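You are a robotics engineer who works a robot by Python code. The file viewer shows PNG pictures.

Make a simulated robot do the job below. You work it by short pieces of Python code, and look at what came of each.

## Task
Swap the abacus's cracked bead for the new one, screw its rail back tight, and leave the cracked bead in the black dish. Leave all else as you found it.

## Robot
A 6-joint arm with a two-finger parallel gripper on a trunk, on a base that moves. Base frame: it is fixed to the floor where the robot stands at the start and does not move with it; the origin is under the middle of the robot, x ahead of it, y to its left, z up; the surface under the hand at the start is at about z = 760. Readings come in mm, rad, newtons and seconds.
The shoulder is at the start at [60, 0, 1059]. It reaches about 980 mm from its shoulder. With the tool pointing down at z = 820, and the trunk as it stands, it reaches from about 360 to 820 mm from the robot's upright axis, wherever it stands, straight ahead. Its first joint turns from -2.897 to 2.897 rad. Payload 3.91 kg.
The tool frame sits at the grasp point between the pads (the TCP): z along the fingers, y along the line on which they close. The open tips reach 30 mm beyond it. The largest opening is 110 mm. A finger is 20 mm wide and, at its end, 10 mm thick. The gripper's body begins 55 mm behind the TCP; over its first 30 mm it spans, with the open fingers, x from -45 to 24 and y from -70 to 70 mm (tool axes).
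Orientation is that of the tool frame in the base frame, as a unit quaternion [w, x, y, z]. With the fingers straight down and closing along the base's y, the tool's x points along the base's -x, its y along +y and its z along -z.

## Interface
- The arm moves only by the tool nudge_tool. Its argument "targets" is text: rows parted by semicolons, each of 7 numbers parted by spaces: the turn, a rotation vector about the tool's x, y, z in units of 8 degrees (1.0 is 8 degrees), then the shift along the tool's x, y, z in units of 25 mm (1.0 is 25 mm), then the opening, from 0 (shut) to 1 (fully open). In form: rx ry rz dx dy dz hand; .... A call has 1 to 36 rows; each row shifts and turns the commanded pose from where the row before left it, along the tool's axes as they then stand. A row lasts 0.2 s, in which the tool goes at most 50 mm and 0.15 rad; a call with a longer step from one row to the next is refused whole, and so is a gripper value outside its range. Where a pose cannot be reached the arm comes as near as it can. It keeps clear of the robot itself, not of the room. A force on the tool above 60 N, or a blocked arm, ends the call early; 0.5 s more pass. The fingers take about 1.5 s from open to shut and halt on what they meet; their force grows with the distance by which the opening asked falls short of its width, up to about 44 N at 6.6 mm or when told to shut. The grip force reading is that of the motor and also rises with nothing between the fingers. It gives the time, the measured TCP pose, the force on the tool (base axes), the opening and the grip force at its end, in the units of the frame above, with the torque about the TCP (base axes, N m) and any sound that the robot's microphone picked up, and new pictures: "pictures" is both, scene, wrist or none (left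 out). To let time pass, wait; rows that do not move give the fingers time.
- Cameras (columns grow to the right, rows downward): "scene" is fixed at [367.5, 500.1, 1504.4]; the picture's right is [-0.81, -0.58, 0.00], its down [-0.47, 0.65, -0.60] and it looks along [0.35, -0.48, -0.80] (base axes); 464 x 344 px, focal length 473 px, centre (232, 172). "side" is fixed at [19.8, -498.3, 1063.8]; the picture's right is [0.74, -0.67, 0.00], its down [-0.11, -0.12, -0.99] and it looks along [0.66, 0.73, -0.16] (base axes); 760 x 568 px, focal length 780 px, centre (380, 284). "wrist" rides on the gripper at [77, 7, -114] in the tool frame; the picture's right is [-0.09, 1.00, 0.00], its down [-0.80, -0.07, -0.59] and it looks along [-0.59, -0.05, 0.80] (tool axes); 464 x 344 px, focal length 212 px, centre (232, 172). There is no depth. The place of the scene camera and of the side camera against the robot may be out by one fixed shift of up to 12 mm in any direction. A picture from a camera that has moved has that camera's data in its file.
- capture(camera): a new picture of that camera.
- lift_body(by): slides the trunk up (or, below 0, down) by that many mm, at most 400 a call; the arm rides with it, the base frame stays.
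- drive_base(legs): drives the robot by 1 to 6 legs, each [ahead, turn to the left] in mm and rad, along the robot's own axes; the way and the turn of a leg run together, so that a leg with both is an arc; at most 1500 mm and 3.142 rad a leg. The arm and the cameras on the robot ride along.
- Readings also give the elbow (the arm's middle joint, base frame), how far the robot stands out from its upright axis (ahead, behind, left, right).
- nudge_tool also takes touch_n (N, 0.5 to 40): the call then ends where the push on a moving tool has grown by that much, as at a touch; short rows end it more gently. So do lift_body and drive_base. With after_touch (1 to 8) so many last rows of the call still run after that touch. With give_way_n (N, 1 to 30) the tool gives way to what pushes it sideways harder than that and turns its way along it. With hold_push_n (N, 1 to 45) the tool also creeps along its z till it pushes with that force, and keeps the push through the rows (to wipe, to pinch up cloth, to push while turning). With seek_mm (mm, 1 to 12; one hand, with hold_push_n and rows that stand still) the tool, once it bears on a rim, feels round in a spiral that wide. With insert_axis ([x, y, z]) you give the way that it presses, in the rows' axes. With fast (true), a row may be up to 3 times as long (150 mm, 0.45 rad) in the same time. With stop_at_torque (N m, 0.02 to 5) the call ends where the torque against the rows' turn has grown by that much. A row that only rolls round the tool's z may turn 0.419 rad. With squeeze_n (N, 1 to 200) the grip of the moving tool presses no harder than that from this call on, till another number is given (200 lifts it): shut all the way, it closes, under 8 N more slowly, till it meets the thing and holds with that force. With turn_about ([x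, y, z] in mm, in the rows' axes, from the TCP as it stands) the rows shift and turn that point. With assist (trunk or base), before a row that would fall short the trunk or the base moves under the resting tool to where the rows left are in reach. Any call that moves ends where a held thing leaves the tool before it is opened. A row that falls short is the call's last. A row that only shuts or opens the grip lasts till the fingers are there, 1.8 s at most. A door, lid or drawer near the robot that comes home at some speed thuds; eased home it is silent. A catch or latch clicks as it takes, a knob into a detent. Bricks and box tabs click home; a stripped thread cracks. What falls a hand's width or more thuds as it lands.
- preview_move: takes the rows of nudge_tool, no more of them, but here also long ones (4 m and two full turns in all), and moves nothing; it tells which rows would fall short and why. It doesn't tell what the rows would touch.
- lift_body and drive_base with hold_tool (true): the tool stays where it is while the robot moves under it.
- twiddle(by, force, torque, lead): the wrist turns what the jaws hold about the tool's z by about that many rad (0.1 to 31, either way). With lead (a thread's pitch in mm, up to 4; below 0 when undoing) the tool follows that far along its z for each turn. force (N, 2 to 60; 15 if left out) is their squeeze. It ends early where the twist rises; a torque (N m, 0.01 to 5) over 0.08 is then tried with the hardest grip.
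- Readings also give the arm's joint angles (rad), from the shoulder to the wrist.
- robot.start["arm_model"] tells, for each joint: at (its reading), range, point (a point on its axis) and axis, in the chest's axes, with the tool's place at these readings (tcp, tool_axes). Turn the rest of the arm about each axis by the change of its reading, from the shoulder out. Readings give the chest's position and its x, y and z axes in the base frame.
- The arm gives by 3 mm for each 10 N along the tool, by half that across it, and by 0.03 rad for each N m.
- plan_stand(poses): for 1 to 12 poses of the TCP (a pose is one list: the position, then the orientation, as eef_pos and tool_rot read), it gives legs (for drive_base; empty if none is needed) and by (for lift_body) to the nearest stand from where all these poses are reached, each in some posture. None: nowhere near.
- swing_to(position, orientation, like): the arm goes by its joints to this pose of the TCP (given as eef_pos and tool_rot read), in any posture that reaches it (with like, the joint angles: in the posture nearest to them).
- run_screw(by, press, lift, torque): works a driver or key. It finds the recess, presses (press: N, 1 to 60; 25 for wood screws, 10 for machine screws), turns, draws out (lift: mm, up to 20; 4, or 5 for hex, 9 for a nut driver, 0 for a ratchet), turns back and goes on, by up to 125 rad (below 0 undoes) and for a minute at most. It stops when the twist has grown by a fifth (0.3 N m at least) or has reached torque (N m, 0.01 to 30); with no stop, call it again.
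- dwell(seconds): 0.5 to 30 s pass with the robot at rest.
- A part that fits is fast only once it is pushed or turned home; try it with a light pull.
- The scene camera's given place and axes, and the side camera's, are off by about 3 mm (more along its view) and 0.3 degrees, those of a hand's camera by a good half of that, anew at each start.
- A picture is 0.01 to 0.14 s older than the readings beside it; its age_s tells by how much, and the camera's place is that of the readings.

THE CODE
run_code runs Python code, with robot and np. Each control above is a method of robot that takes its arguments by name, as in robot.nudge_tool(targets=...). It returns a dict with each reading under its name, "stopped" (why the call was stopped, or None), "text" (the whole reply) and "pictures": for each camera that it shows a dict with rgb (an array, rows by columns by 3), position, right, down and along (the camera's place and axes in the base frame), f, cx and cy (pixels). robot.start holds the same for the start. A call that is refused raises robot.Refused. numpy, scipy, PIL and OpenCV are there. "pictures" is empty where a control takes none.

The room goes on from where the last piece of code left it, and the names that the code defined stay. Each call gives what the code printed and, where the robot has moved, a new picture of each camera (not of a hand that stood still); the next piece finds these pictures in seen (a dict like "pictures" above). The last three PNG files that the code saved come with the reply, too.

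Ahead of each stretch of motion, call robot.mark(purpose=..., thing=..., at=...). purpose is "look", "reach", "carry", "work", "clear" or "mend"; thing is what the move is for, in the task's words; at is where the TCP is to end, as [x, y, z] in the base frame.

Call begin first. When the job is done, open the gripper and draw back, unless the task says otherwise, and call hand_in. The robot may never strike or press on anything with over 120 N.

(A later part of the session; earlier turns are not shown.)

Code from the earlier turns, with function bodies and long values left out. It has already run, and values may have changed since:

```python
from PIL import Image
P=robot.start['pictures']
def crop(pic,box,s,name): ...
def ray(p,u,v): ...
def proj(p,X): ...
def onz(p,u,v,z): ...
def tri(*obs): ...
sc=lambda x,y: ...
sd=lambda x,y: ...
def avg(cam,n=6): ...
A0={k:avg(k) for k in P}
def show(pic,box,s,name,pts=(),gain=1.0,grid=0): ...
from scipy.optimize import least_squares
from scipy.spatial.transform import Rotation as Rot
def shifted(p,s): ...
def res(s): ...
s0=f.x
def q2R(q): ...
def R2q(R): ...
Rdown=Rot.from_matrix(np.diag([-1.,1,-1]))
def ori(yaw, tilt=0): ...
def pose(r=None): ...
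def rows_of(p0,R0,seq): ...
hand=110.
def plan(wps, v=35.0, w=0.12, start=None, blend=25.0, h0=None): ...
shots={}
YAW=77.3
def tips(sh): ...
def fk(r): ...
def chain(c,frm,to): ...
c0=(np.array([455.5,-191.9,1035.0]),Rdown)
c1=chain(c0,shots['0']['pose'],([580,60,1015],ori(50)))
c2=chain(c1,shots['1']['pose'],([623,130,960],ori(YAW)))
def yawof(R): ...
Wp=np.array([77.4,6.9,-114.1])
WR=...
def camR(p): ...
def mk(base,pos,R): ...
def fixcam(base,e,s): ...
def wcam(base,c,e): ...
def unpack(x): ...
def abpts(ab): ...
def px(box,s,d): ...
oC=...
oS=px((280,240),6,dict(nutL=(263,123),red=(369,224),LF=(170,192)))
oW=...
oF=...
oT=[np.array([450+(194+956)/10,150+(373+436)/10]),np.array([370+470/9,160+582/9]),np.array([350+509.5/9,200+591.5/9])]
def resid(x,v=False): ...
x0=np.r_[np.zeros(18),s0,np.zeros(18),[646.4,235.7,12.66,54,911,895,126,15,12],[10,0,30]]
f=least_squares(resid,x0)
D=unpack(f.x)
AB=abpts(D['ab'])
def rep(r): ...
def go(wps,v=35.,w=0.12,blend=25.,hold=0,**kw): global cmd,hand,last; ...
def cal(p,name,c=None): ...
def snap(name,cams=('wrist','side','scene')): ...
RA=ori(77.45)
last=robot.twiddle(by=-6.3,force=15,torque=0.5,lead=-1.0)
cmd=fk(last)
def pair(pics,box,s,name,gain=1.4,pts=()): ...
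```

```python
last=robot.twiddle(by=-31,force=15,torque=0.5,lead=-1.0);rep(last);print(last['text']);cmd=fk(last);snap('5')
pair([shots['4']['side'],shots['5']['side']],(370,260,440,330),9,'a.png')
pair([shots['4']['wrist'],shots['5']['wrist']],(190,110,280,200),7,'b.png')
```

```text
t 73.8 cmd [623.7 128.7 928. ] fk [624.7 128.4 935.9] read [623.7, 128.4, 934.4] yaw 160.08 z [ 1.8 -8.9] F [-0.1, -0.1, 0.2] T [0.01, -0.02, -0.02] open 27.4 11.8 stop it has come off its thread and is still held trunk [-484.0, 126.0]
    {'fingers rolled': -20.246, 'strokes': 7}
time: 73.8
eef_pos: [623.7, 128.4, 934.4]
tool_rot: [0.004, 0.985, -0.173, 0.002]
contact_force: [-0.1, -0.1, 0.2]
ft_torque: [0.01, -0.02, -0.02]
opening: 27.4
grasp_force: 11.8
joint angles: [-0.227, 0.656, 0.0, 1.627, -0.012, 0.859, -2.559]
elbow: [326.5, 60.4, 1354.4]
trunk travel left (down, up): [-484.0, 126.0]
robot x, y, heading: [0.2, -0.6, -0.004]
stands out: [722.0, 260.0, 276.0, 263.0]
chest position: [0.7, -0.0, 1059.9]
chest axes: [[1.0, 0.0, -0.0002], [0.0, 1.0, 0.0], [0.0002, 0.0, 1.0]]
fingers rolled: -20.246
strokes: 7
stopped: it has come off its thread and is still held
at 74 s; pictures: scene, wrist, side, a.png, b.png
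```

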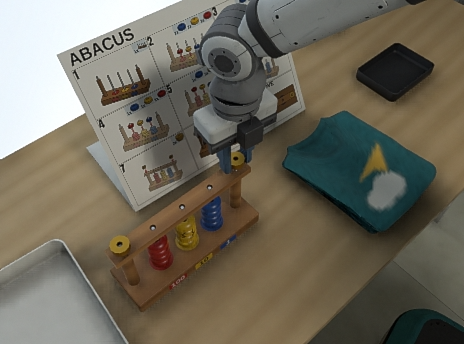

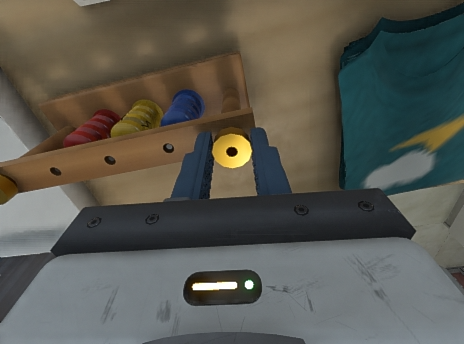

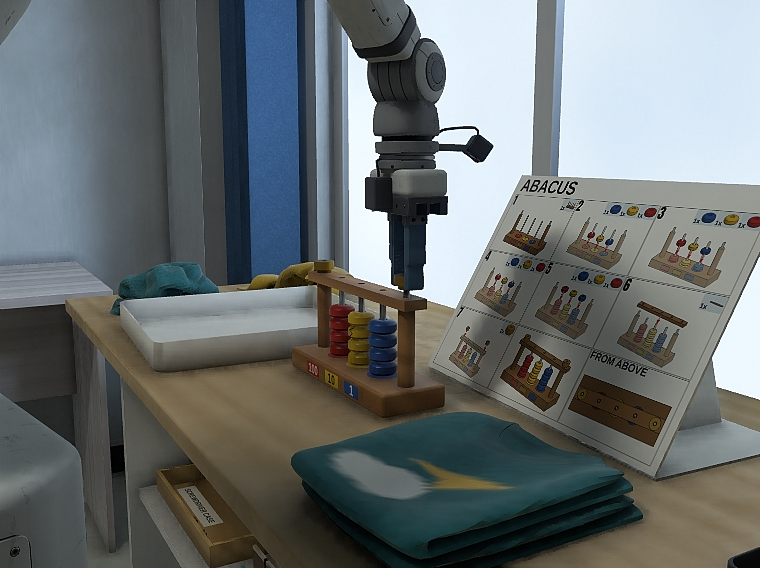

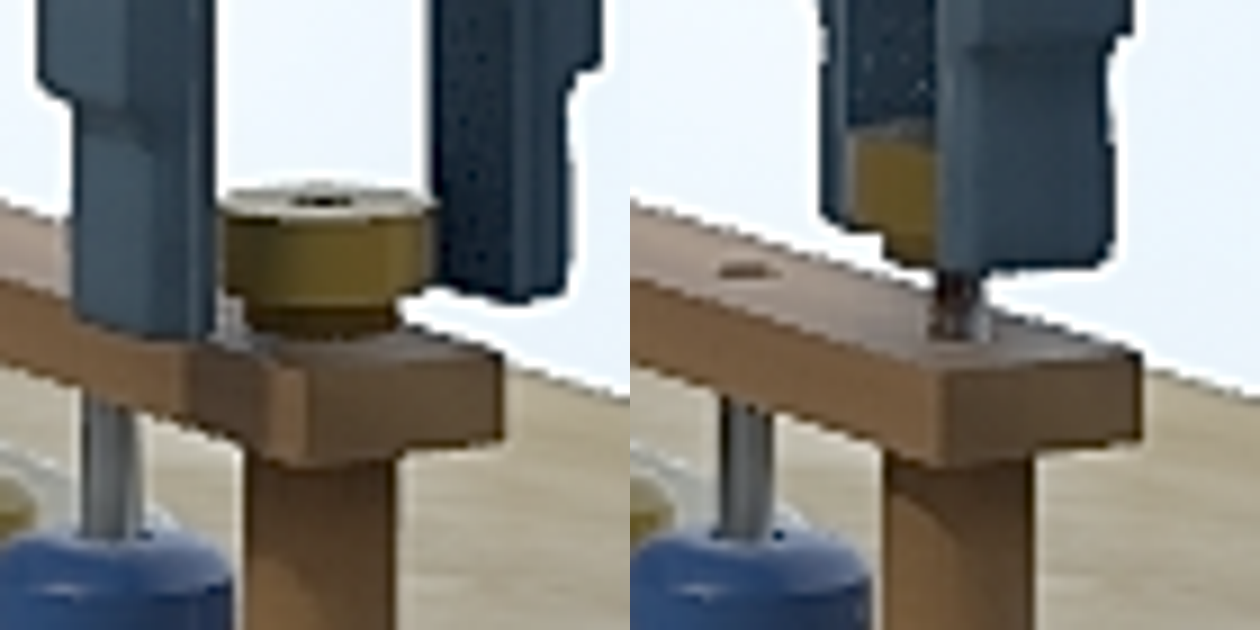

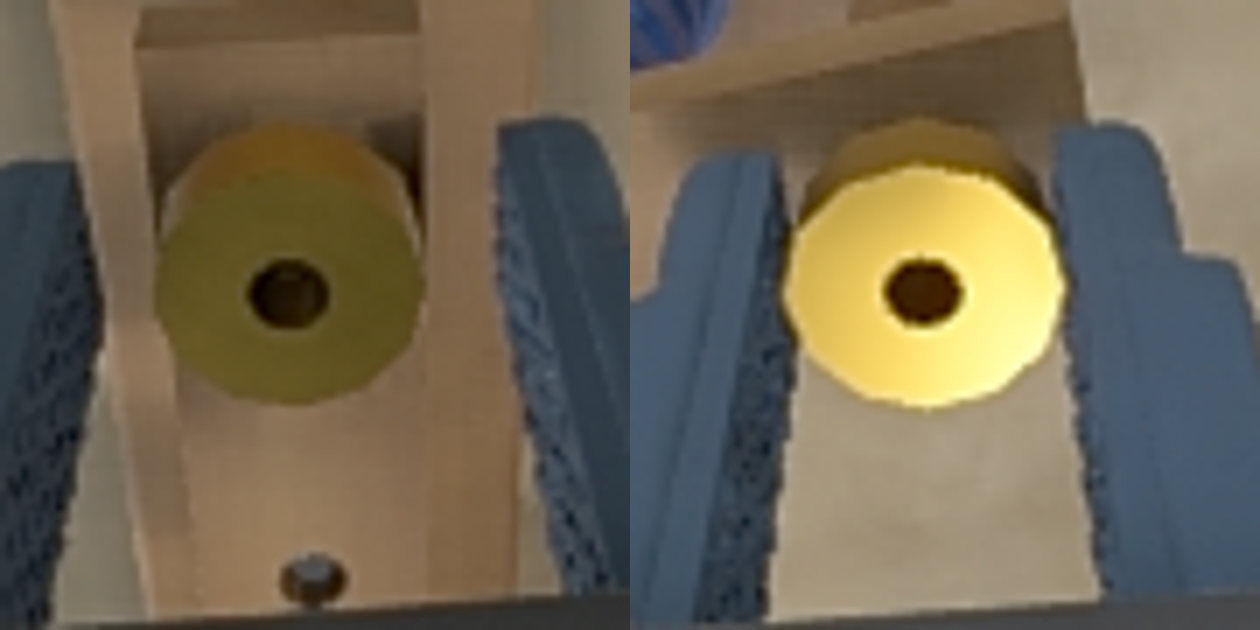

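```python
cA=np.array([646.9,234.5,0]);uA=np.array([0.2175,0.976,0]);nA=np.array([0.976,-0.2175,0]);Z=np.array([0,0,1.])
def ab(dn,du,z): return cA+dn*nA+du*uA+z*Z
def creep(dist,step=1.0,touch=3.0,dirn=-Z,**kw):
    global last,cmd
    n=int(round(dist/step));seq=[(cmd[0]+np.array(dirn)*dist*(i+1)/n,cmd[1],hand) for i in range(n)]
    last=robot.nudge_tool(targets=rows_of(*cmd,seq),touch_n=touch,**kw)
    cmd=fk(last) if last['stopped'] else seq[-1][:2]
    rep(last);return last
pNR=ab(-125,-108,798)
robot.mark(purpose='carry',thing='right thumb nut to the table',at=list(pNR))
hand=0.
go([(cmd[0]+16*Z,cmd[1],0),(cmd[0]+32*Z,cmd[1],0),(ab(-110,-108,935),ori(90),0),(pNR+60*Z,RA,0),(pNR+5*Z,RA,0)],v=30,w=0.14,blend=14,squeeze_n=15)
snap('6')
creep(9,1.0,2.5);print(last['text']);snap('7')
show(shots['6']['side'],(290,250,450,420),6,'a.png',gain=1.3)
uv=proj(shots['7']['side'],pNR-25*Z).astype(int)
pair([shots['6']['side'],shots['7']['side']],(uv[0]-35,uv[1]-35,uv[0]+35,uv[1]+35),9,'b.png')
pair([shots['6']['wrist'],shots['7']['wrist']],(190,110,280,200),7,'c.png')
```

```text
t 75.2 cmd [600.1 134.4 961.2] fk [600.1 134.4 961.2] read [599.6, 133.1, 960.5] yaw 144.34 z [ 6.2 -9.4] F [0.9, -0.3, 1.0] T [-0.02, 0.03, -0.02] open 16.1 0.1 stop stopped in row 5: the held thing left the tool; the commanded pose is now the measured one trunk [-484.0, 126.0]
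    {'heard': 'thud', 'stopped in row 5': 'the held thing left the tool; the commanded pose is now the measured one'}
t 78.2 cmd [600.1 134.4 952.2] fk [601.1 134.7 952.8] read [600.3, 135.1, 951.6] yaw 144.23 z [ 6.2 -9.3] F [-0.6, 0.0, -0.7] T [-0.01, 0.02, -0.01] open 0.0 10.2 stop None trunk [-484.0, 126.0]
time: 78.2
eef_pos: [600.3, 135.1, 951.6]
tool_rot: [0.003, 0.951, -0.308, 0.004]
contact_force: [-0.6, 0.0, -0.7]
ft_torque: [-0.01, 0.02, -0.01]
opening: 0.0
grasp_force: 10.2
joint angles: [-0.248, 0.586, 0.0, 1.702, -0.014, 0.85, -2.26]
elbow: [305.9, 62.7, 1370.8]
joints allow a turn about the tool's z of: [5.236, -0.698]
trunk travel left (down, up): [-484.0, 126.0]
robot x, y, heading: [0.2, -0.6, -0.004]
stands out: [685.0, 260.0, 276.0, 263.0]
chest position: [0.8, 0.1, 1059.9]
chest axes: [[1.0, 0.0, -0.0003], [0.0, 1.0, -0.0001], [0.0003, 0.0001, 1.0]]
at 78 s; pictures: scene, wrist, side, a.png, b.png, c.png
```

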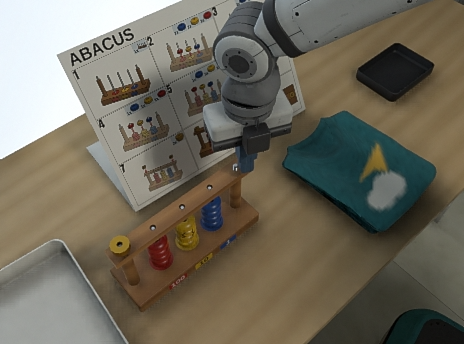

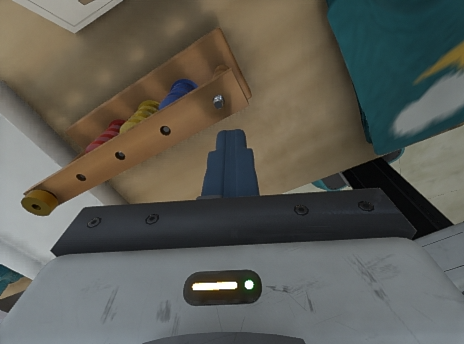

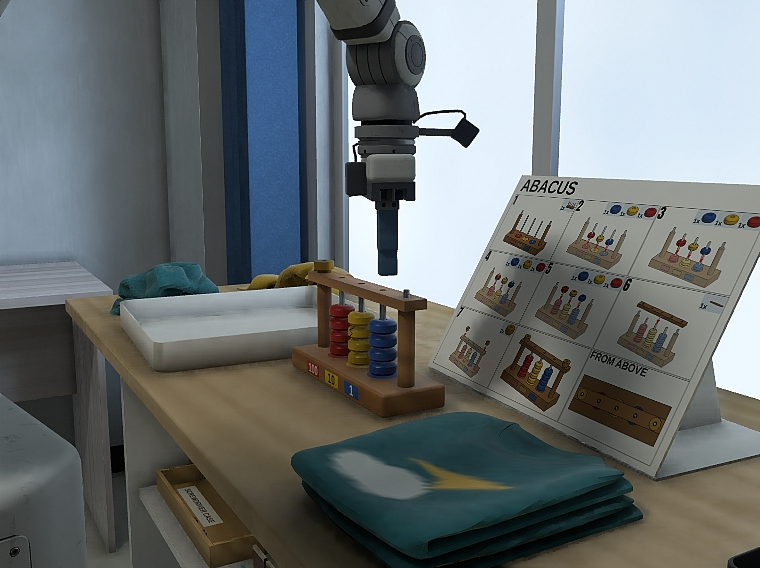

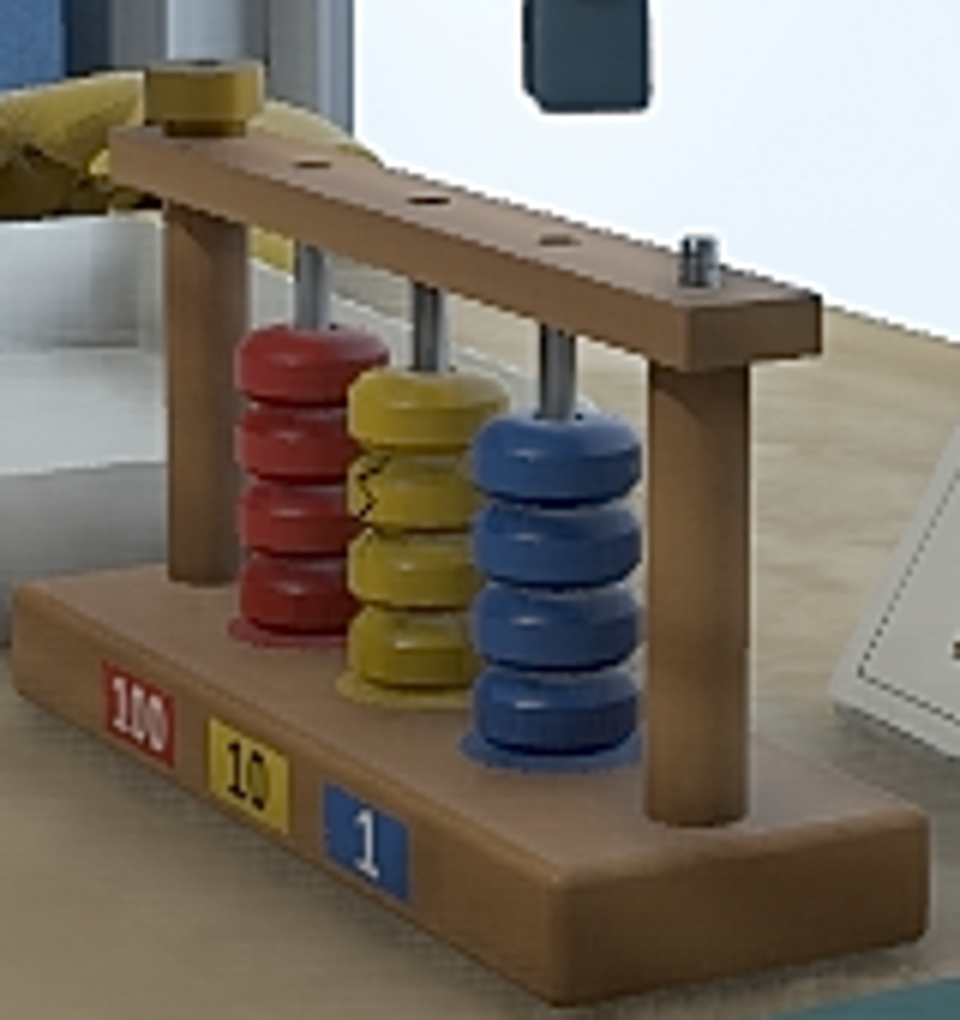

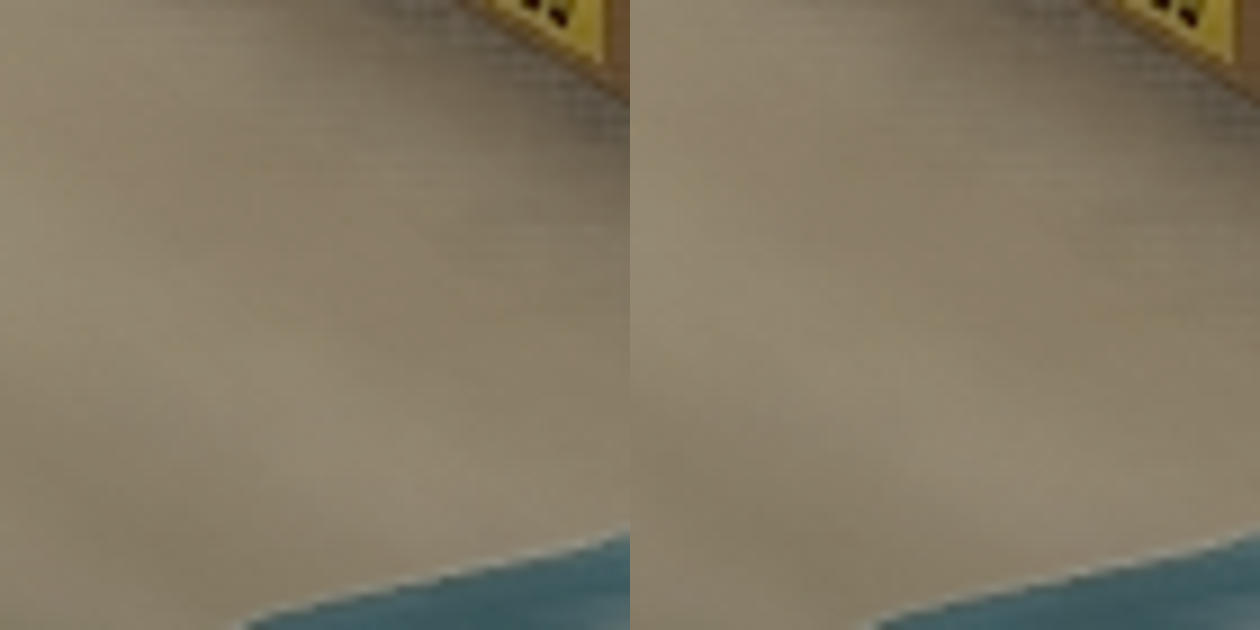

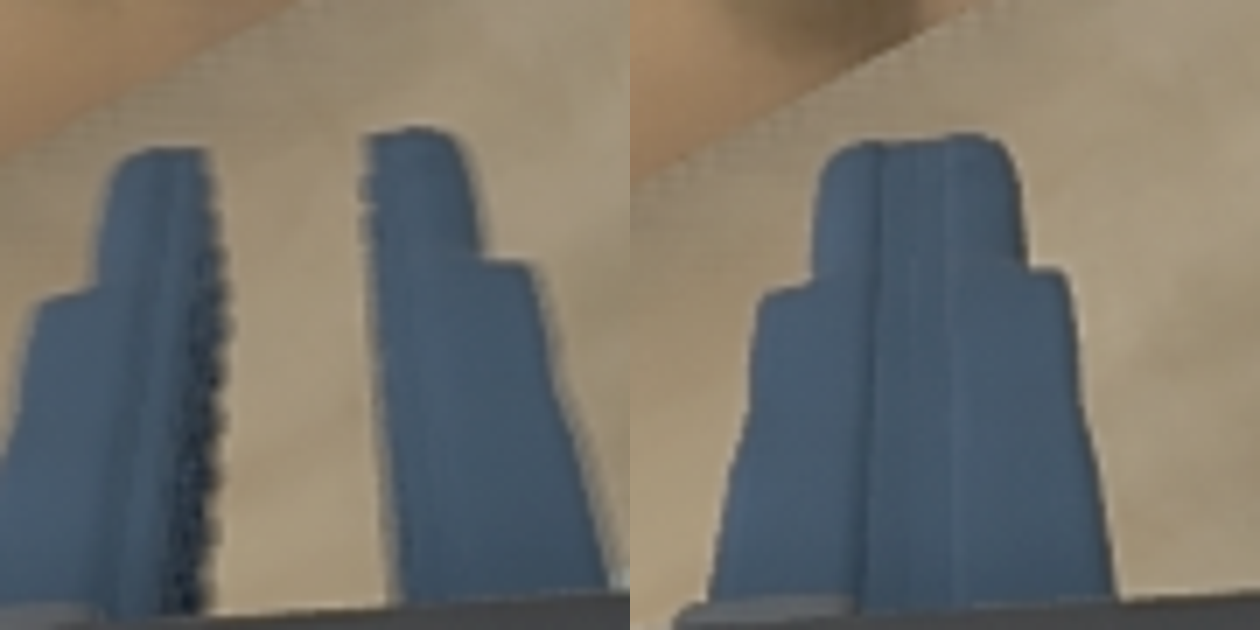

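```python
snap('8')
pair([A0['scene'],shots['6']['scene'],shots['8']['scene']],(90,90,330,320),2.4,'a.png',1.3)
pair([shots['6']['wrist'],shots['8']['wrist']],(0,0,464,300),1.8,'b.png',1.3)
show(shots['6']['side'],(0,0,760,568),1.7,'c.png',gain=1.3)
```

```text
at 78 s; pictures: a.png, b.png, c.png
```

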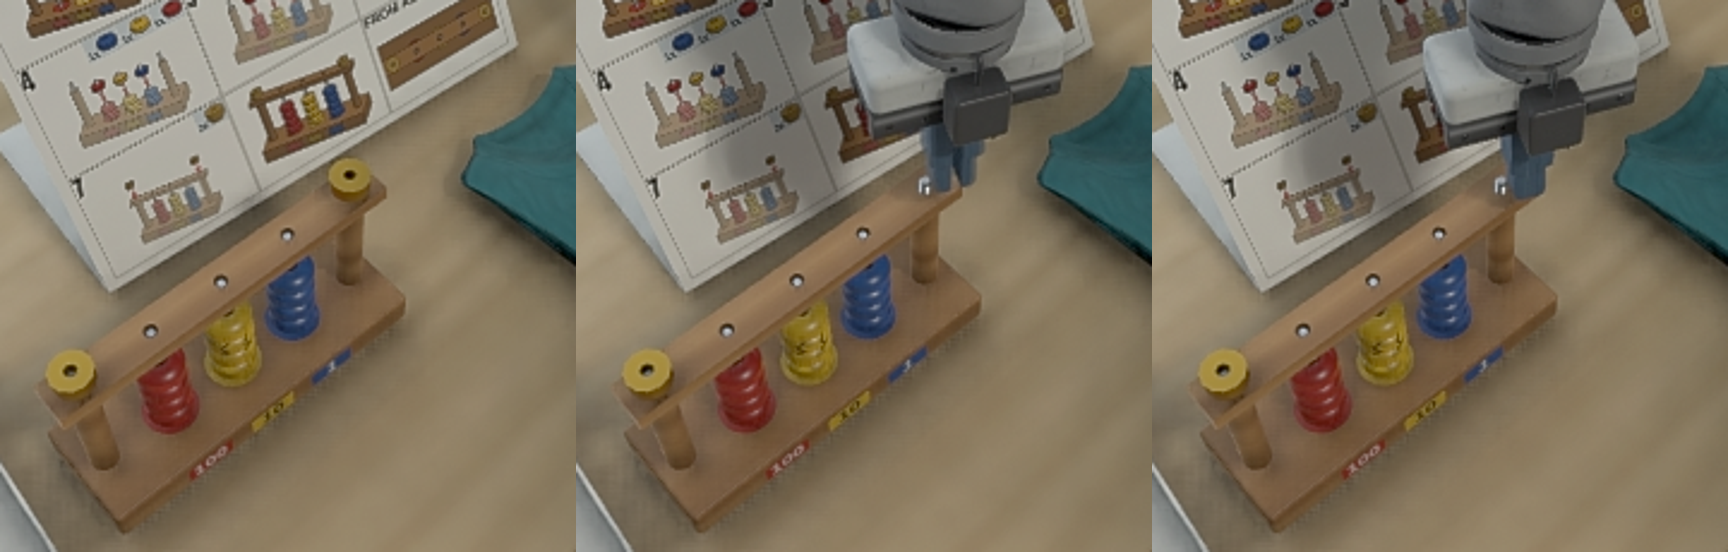

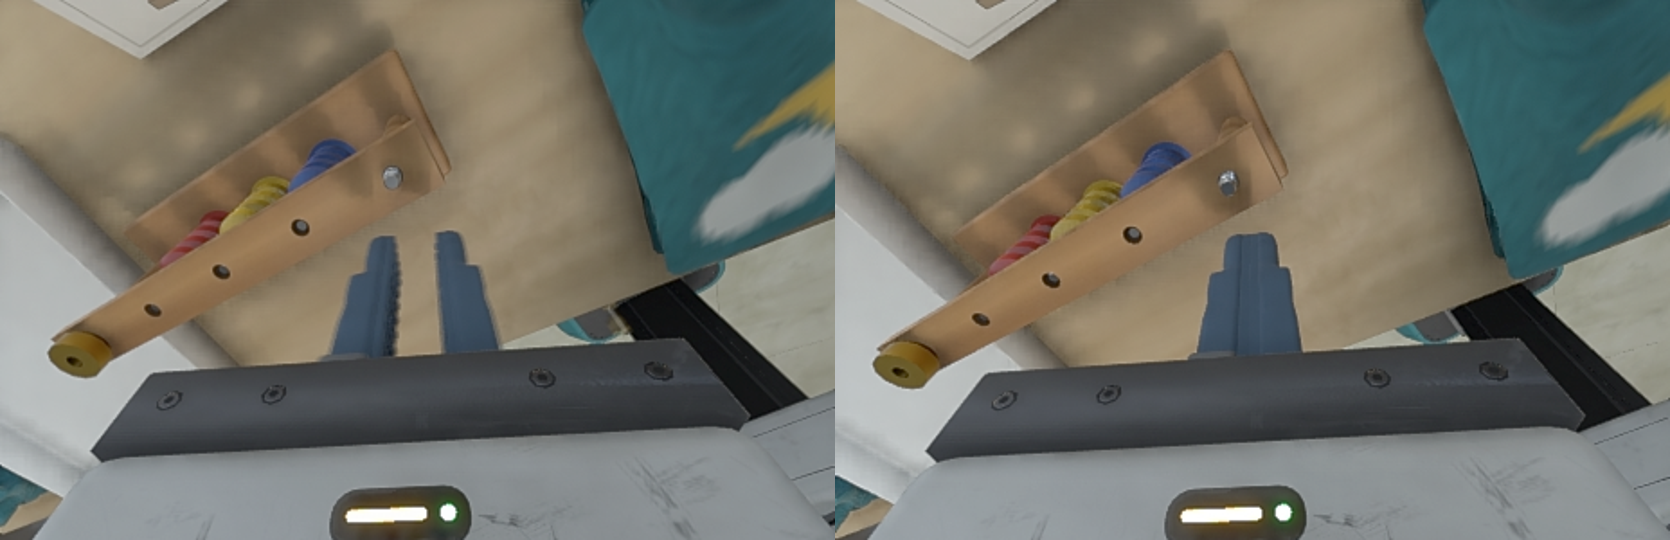

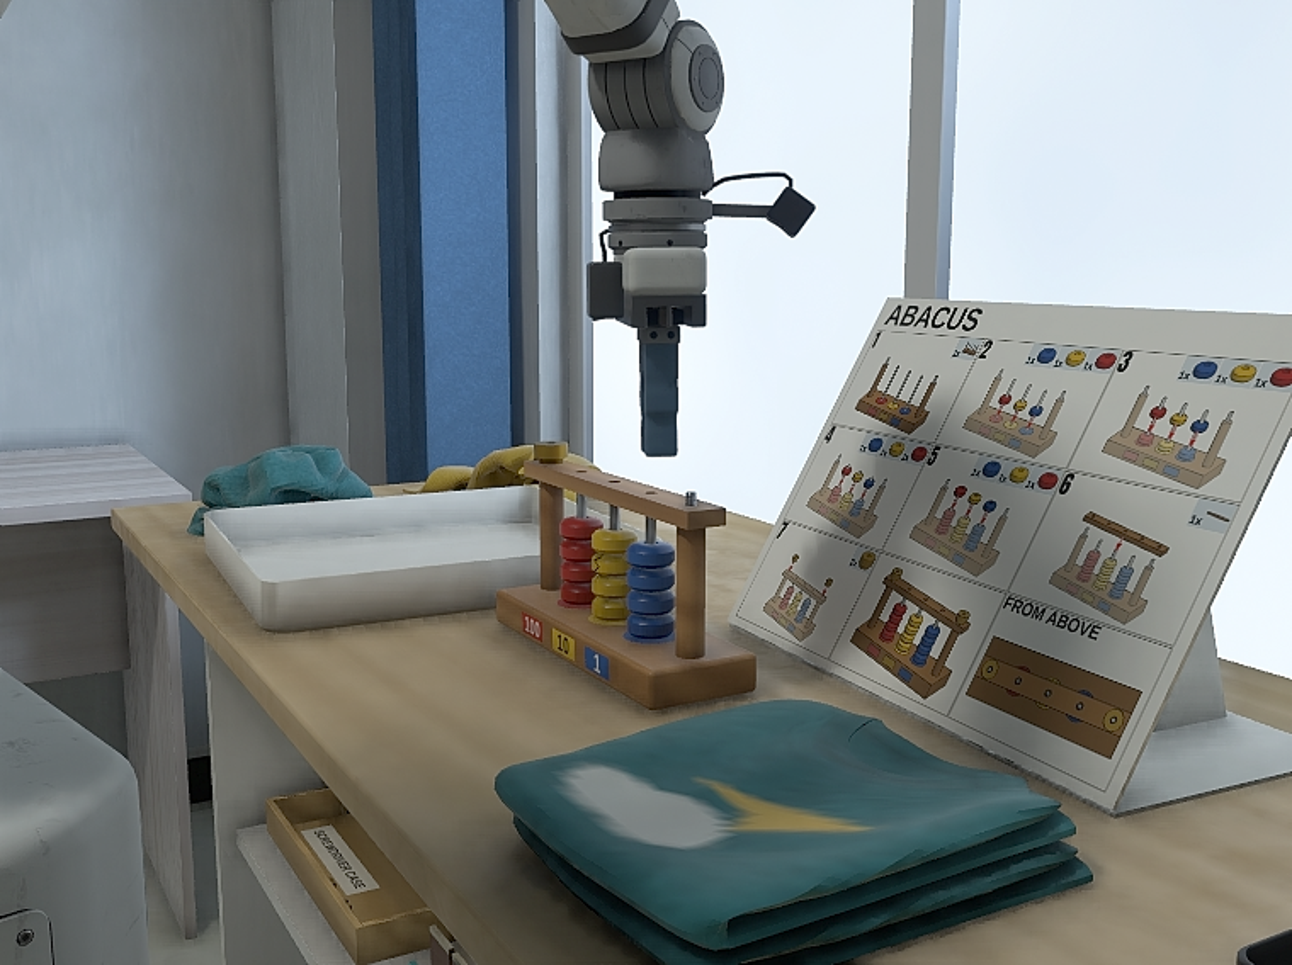

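```python
pair([shots['6']['wrist'],shots['8']['wrist']],(290,120,464,250),5,'a.png',1.5)
pair([A0['scene'],shots['6']['scene'],shots['8']['scene']],(290,180,464,344),3.4,'b.png',1.7)
pair([A0['side'],shots['6']['side'],shots['8']['side']],(60,400,300,568),2.5,'c.png',1.7)
print(ray(shots['6']['wrist'],620/1.8,320/1.8))
```

```text
(array([ 658.319,   84.679, 1075.081]), array([-0.714, -0.006, -0.7  ]))
at 78 s; pictures: a.png, b.png, c.png
```

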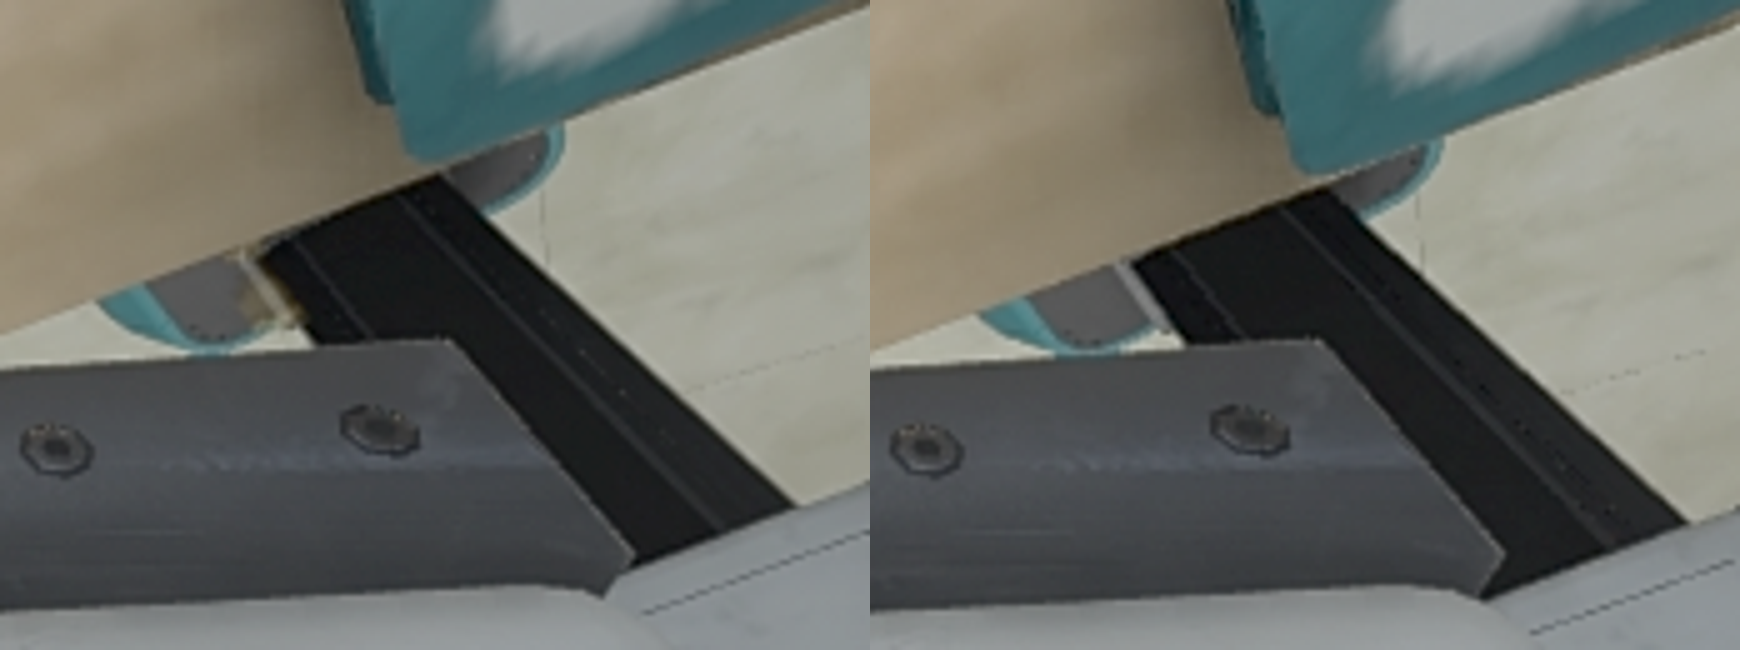

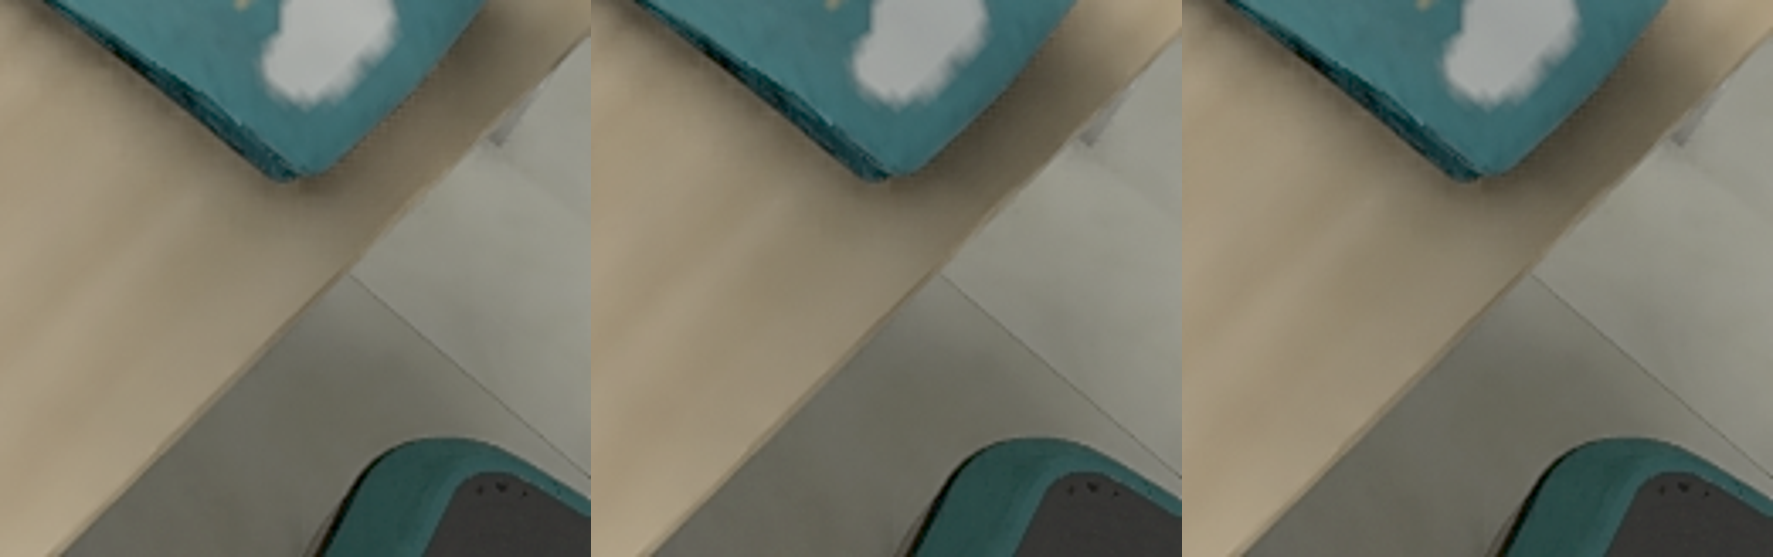

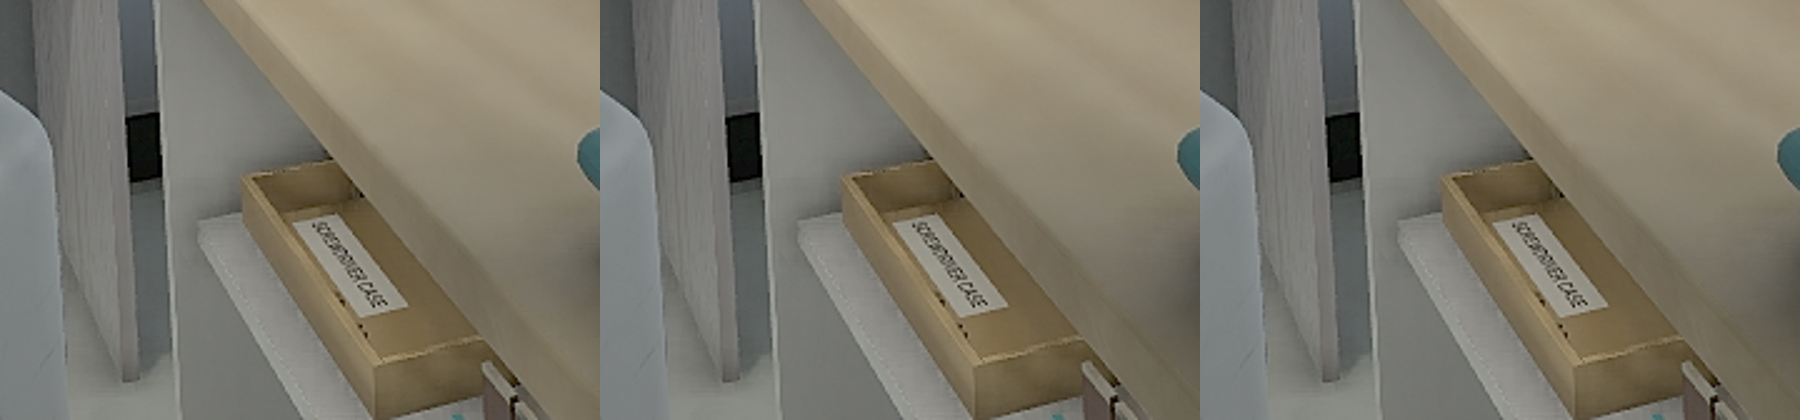

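```python
def prev(wps,v=35.,w=0.12,blend=25.):
    p0,R0,seq=plan(wps,v,w,cmd,blend);t=robot.preview_move(targets=rows_of(p0,R0,seq))['text'];print(len(seq),t);return t.startswith('every')
wp=[([520,160,1000],ori(155),0),([270,280,1000],ori(185),0)]
if prev(wp):
    robot.mark(purpose='mend',thing='look for the dropped thumb nut',at=[270,280,1000])
    go(wp);snap('9')
    show(shots['9']['wrist'],(0,0,464,280),3,'a.png',gain=1.3)
```

```text
13 every row is in reach
t 81.2 cmd [ 270.  280. 1000.] fk [270.7 279.8 999.5] read [268.7, 280.2, 999.3] yaw -175.23 z [ 5.3 -3.1] F [0.5, -0.1, 0.4] T [0.02, 0.03, 0.0] open 0.0 10.1 stop None trunk [-484.0, 126.0]
at 81 s; pictures: scene, wrist, side, a.png
```

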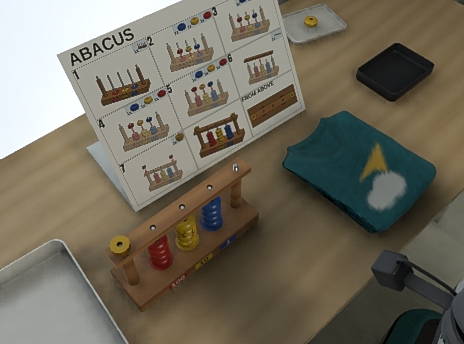

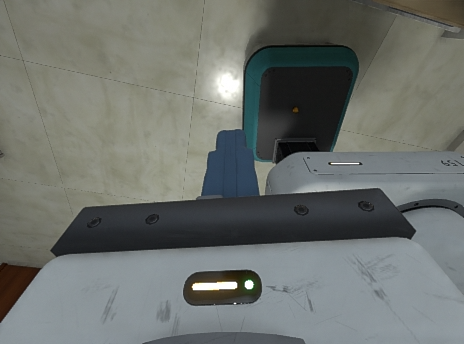

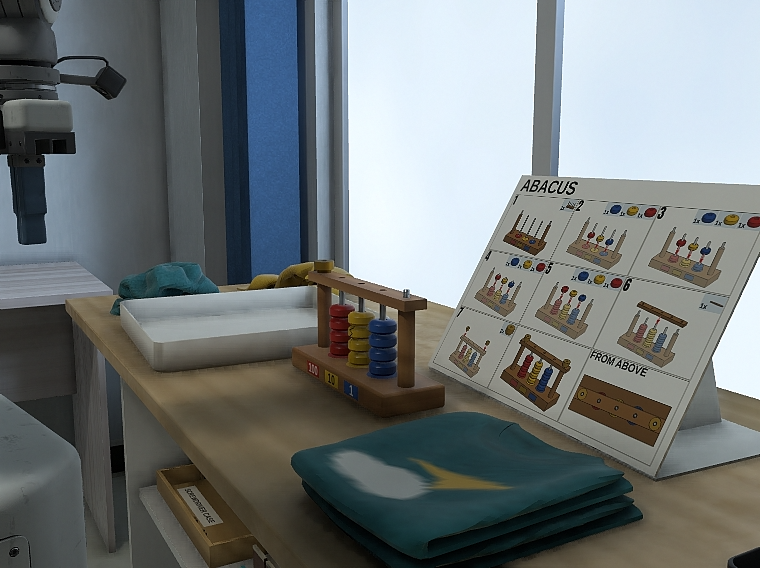

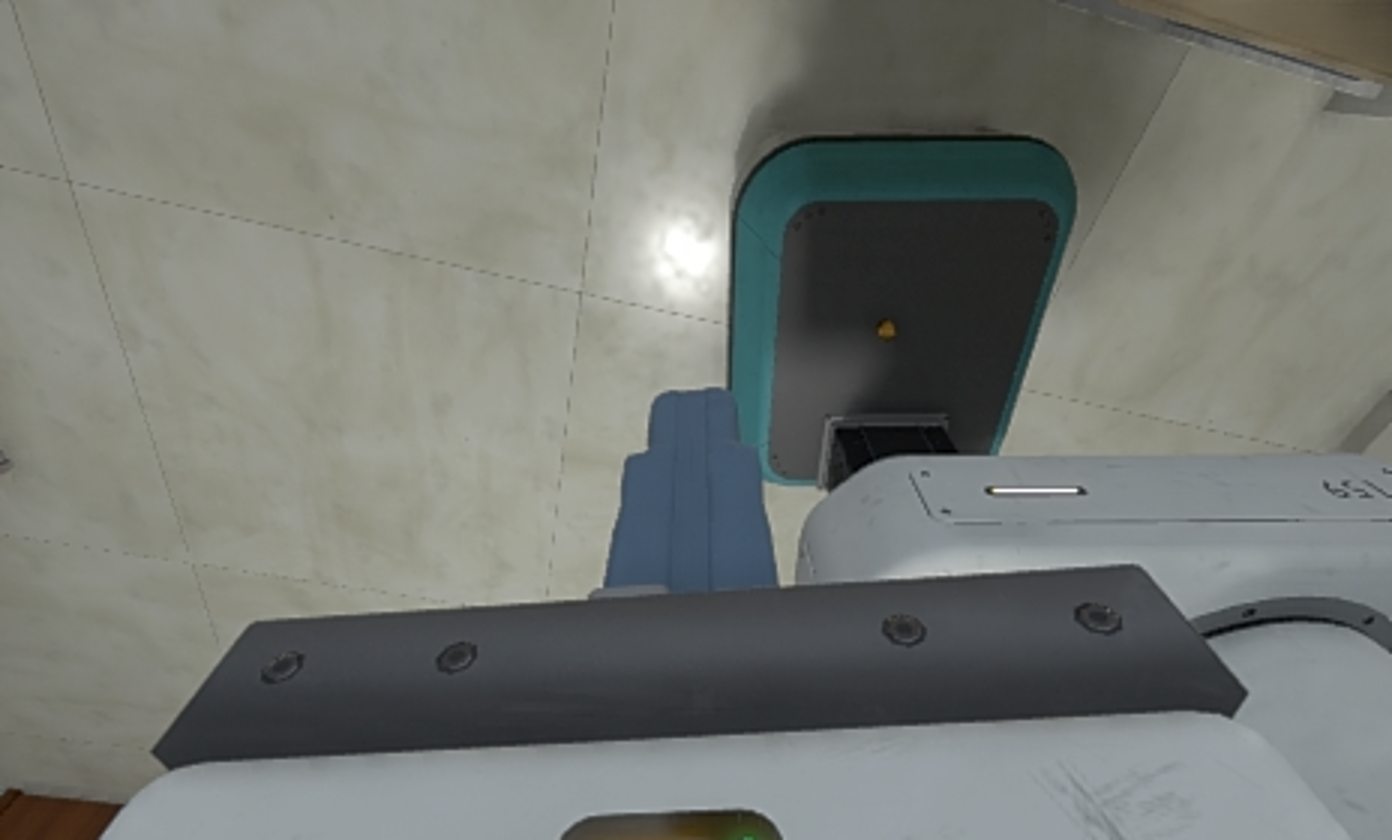

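```python
W9=cal(avg('wrist',12),'wrist');C0=cal(A0['scene'],'scene')
show(W9,(280,95,312,125),25,'a.png',gain=1.6)
show(W9,(235,35,365,175),7,'b.png',gain=1.8)
for a,b in [((709,519),(822,211)),((754,514),(807,213)),((801,526),(797,226))]:
    print(tri((C0,330+a[0]/7,250+a[1]/7),(W9,b[0]/3,b[1]/3)))
for z in (200,250,300):print(onz(W9,886/3,329/3,z+10),onz(W9,825/3,417/3,z),onz(W9,946/3,415/3,z),onz(W9,1047/3,218/3,z),onz(W9,807/3,213/3,z))
print(last['text'])
```

```text
(array([ 315. ,  263.1, 1037.5]), [18.0, 18.0])
(array([ 315.4,  267.8, 1054.4]), [20.5, 20.5])
(array([ 312.8,  268.7, 1058.4]), [22.9, 22.9])
[ 15.891   5.014 210.   ] [-131.812   74.182  200.   ] [-128.37  -118.777  200.   ] [ 162.505 -184.858  200.   ] [168.872 133.973 200.   ]
[ 34.266  20.231 260.   ] [-105.55    85.445  250.   ] [-102.297  -96.948  250.   ] [ 172.65 -159.41  250.  ] [178.668 141.961 250.   ]
[ 52.64   35.449 310.   ] [-79.289  96.708 300.   ] [-76.223 -75.118 300.   ] [ 182.794 -133.961  300.   ] [188.464 149.95  300.   ]
time: 81.2
eef_pos: [268.7, 280.2, 999.3]
tool_rot: [0.001, 0.999, 0.041, 0.002]
contact_force: [0.5, -0.1, 0.4]
ft_torque: [0.02, 0.03, 0.0]
opening: 0.0
grasp_force: 10.1
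joint angles: [-0.93, 0.093, 0.0, 2.318, -0.009, 0.73, -2.288]
elbow: [103.3, 60.3, 1454.1]
joints allow a turn about the tool's z of: [5.236, -0.698]
trunk travel left (down, up): [-484.0, 126.0]
robot x, y, heading: [0.2, -0.6, -0.004]
stands out: [372.0, 260.0, 340.0, 263.0]
chest position: [0.4, -0.2, 1059.9]
chest axes: [[1.0, 0.0, 0.0001], [0.0, 1.0, 0.0002], [-0.0001, -0.0002, 1.0]]
at 81 s; pictures: a.png, b.png
```

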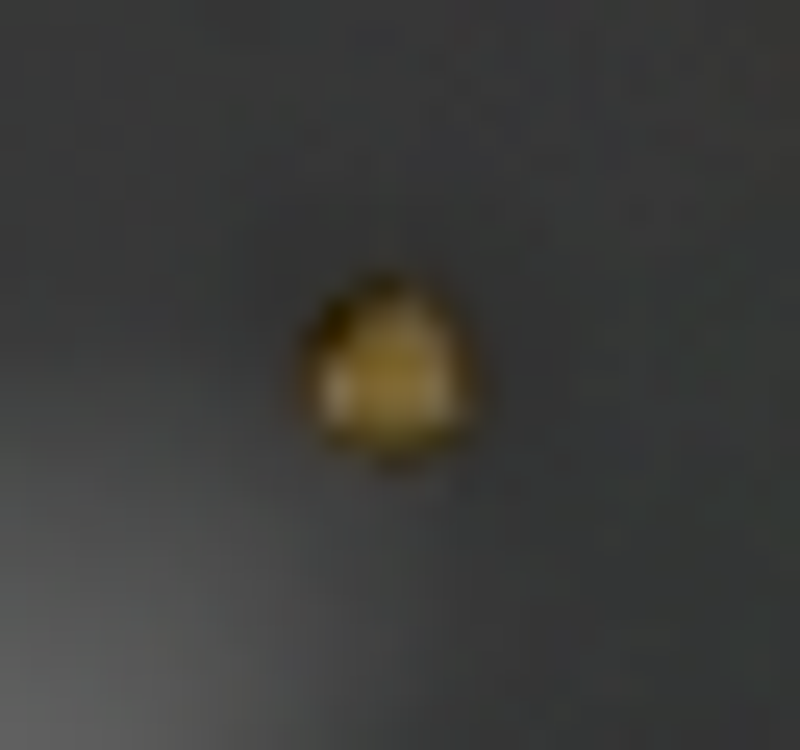

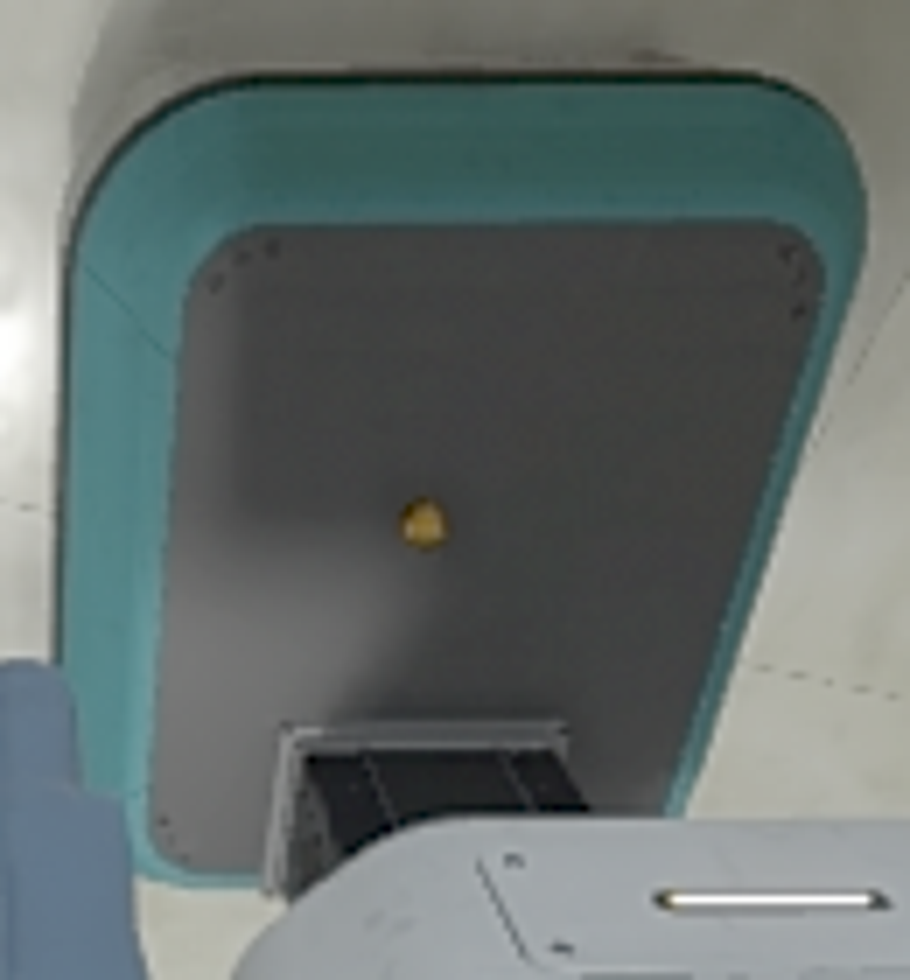

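```python
S0=cal(A0['side'],'side')
for z in (880,890,900):
    print(z,'side corner',onz(S0,72,442,z),onz(S0,0,393,z),'wrist top',onz(W9,1000/3,540/3,z),onz(W9,1350/3,540/3,z),onz(W9,830/3,570/3,z),'ring',onz(W9,1300/3,597/3,z))
def onx(p,u,v,x):
    o,d=ray(p,u,v); return o+d*(x-o[0])/d[0]
for x in(140,150,160):print(x,onx(W9,1000/3,457/3,x),onx(W9,910/3,475/3,x),onx(W9,935/3,520/3,x),onx(W9,1035/3,490/3,x))
nut=np.array([43,28,283.])
for az in (0,30,60,90,110):
  for t in (0,20,35,50):
    for flip in (0,):
        R=ori(az+180,t)
        p=nut-R.apply([0,0,26])
        print(az,t,robot.preview_move(targets=rows_of(*cmd,[(p,R,40)]))['text'][:330])
show(W9,(230,120,464,260),5,'a.png',gain=1.0)
```

```text
880 side corner [184.434 -31.324 880.   ] [182.41  104.005 880.   ] wrist top [160.895 137.56  880.   ] [160.814 -26.499 880.   ] [142.234 214.967 880.   ] ring [124.075 -23.8   880.   ]
890 side corner [175.005 -57.918 890.   ] [173.095  69.715 890.   ] wrist top [168.913 143.666 890.   ] [168.836 -13.353 890.   ] [151.053 217.751 890.   ] ring [133.673 -10.77  890.   ]
900 side corner [165.575 -84.511 900.   ] [163.781  35.424 900.   ] wrist top [176.931 149.772 900.   ] [176.857  -0.208 900.   ] [159.872 220.535 900.   ] ring [143.271   2.26  900.   ]
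140 [140.     89.821 770.886] [140.    151.755 791.567] [140.    150.3   836.552] [140.     83.612 807.628]
150 [150.     98.969 787.356] [150.    157.92  807.041] [150.    156.536 849.861] [150.     93.058 822.329]
160 [160.    108.116 803.826] [160.    164.086 822.515] [160.    162.772 863.17 ] [160.    102.504 837.03 ]
0 0 would fall short: row 1 (row 1: joint 3 at its end (1 is at the shoulder); short by 637.0 mm and 0.07 rad; no clear posture reaches the last pose from here; it does with the base -100.0 mm ahead and 0.0 to the left and the trunk moved by -150.0; with assist the robot looks for a place from which the rows are in reach)
0 20 would fall short: row 1 (row 1: joint 3 at its end (1 is at the shoulder); short by 614.0 mm and 0.279 rad; the last pose is in reach with the trunk moved by -100.0 mm; with assist the robot looks for a place from which the rows are in reach)
0 35 would fall short: row 1 (row 1: joint 3 at its end (1 is at the shoulder); short by 590.0 mm and 0.471 rad; no clear posture reaches the last pose from here; with assist the robot looks for a place from which the rows are in reach)
0 50 would fall short: row 1 (row 1: joint 3, 6 at its end (1 is at the shoulder); short by 570.0 mm and 0.646 rad; no clear posture reaches the last pose from here; with assist the robot looks for a place from which the rows are in reach)
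30 0 would fall short: row 1 (row 1: joint 3 at its end (1 is at the shoulder); short by 637.0 mm and 0.349 rad; no clear posture reaches the last pose from here; it does with the base -100.0 mm ahead and 0.0 to the left and the trunk moved by -150.0; with assist the robot looks for a place from which the rows are in reach)
30 20 would fall short: row 1 (row 1: joint 3 at its end (1 is at the shoulder); short by 601.0 mm and 0.436 rad; the last pose is in reach with the trunk moved by -100.0 mm; with assist the robot looks for a place from which the rows are in reach)
30 35 would fall short: row 1 (row 1: the arm would meet the robot's body; short by 560.0 mm and 0.541 rad; no clear posture reaches the last pose from here; it does with the base -300.0 mm ahead and 0.0 to the left and the trunk moved by -150.0; with assist the robot looks for a place from which the rows are in reach)
30 50 would fall short: row 1 (row 1: the arm would meet the robot's body; short by 542.0 mm and 0.681 rad; no clear posture reaches the last pose from here; it does with the base -450.0 mm ahead and 0.0 to the left and the trunk moved by -300.0; with assist the robot looks for a place from which the rows are in reach)
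60 0 would fall short: row 1 (row 1: joint 3 at its end (1 is at the shoulder); short by 637.0 mm and 0.803 rad; no clear posture reaches the last pose from here; it does with the base -100.0 mm ahead and 0.0 to the left and the trunk moved by -150.0; with assist the robot looks for a place from which the rows are in reach)
60 20 would fall short: row 1 (row 1: joint 3 at its end (1 is at the shoulder); short by 596.0 mm and 0.785 rad; the last pose is in reach with the trunk moved by -100.0 mm; with assist the robot looks for a place from which the rows are in reach)
60 35 would fall short: row 1 (row 1: the arm would meet the robot's body; short by 571.0 mm and 0.838 rad; no clear posture reaches the last pose from here; it does with the base -300.0 mm ahead and 0.0 to the left; with assist the robot looks for a place from which the rows are in reach)
60 50 would fall short: row 1 (row 1: the arm would meet the robot's body; short by 557.0 mm and 0.925 rad; no clear posture reaches the last pose from here; it does with the base -300.0 mm ahead and 0.0 to the left and the trunk moved by -150.0; with assist the robot looks for a place from which the rows are in reach)
90 0 would fall short: row 1 (row 1: joint 3 at its end (1 is at the shoulder); short by 637.0 mm and 1.222 rad; no clear posture reaches the last pose from here; it does with the base -100.0 mm ahead and 0.0 to the left and the trunk moved by -150.0; with assist the robot looks for a place from which the rows are in reach)
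90 20 would fall short: row 1 (row 1: joint 3 at its end (1 is at the shoulder); short by 589.0 mm and 1.152 rad; the last pose is in reach with the trunk moved by -100.0 mm; with assist the robot looks for a place from which the rows are in reach)
90 35 would fall short: row 1 (row 1: the arm would meet the robot's body; short by 581.0 mm and 1.204 rad; no clear posture reaches the last pose from here; it does with the base -300.0 mm ahead and 0.0 to the left; with assist the robot looks for a place from which the rows are in reach)
90 50 would fall short: row 1 (row 1: the arm would meet the robot's body; short by 573.0 mm and 1.239 rad; no clear posture reaches the last pose from here; it does with the base -300.0 mm ahead and 0.0 to the left and the trunk moved by -150.0; with assist the robot looks for a place from which the rows are in reach)
110 0 would fall short: row 1 (row 1: joint 3 at its end (1 is at the shoulder); short by 637.0 mm and 1.501 rad; no clear posture reaches the last pose from here; it does with the base -100.0 mm ahead and 0.0 to the left and the trunk moved by -150.0; with assist the robot looks for a place from which the rows are in reach)
110 20 would fall short: row 1 (row 1: the arm would meet the robot's body; short by 594.0 mm and 1.431 rad; no clear posture reaches the last pose from here; it does with the base -200.0 mm ahead and 0.0 to the left; with assist the robot looks for a place from which the rows are in reach)
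110 35 would fall short: row 1 (row 1: the arm would meet the robot's body; short by 589.0 mm and 1.449 rad; no clear posture reaches the last pose from here; it does with the base -300.0 mm ahead and 0.0 to the left; with assist the robot looks for a place from which the rows are in reach)
110 50 would fall short: row 1 (row 1: the arm would meet the robot's body; short by 584.0 mm and 1.484 rad; no clear posture reaches the last pose from here; it does with the base -300.0 mm ahead and 0.0 to the left and the trunk moved by -150.0; with assist the robot looks for a place from which the rows are in reach)
at 81 s; pictures: scene, wrist, side, a.png
```

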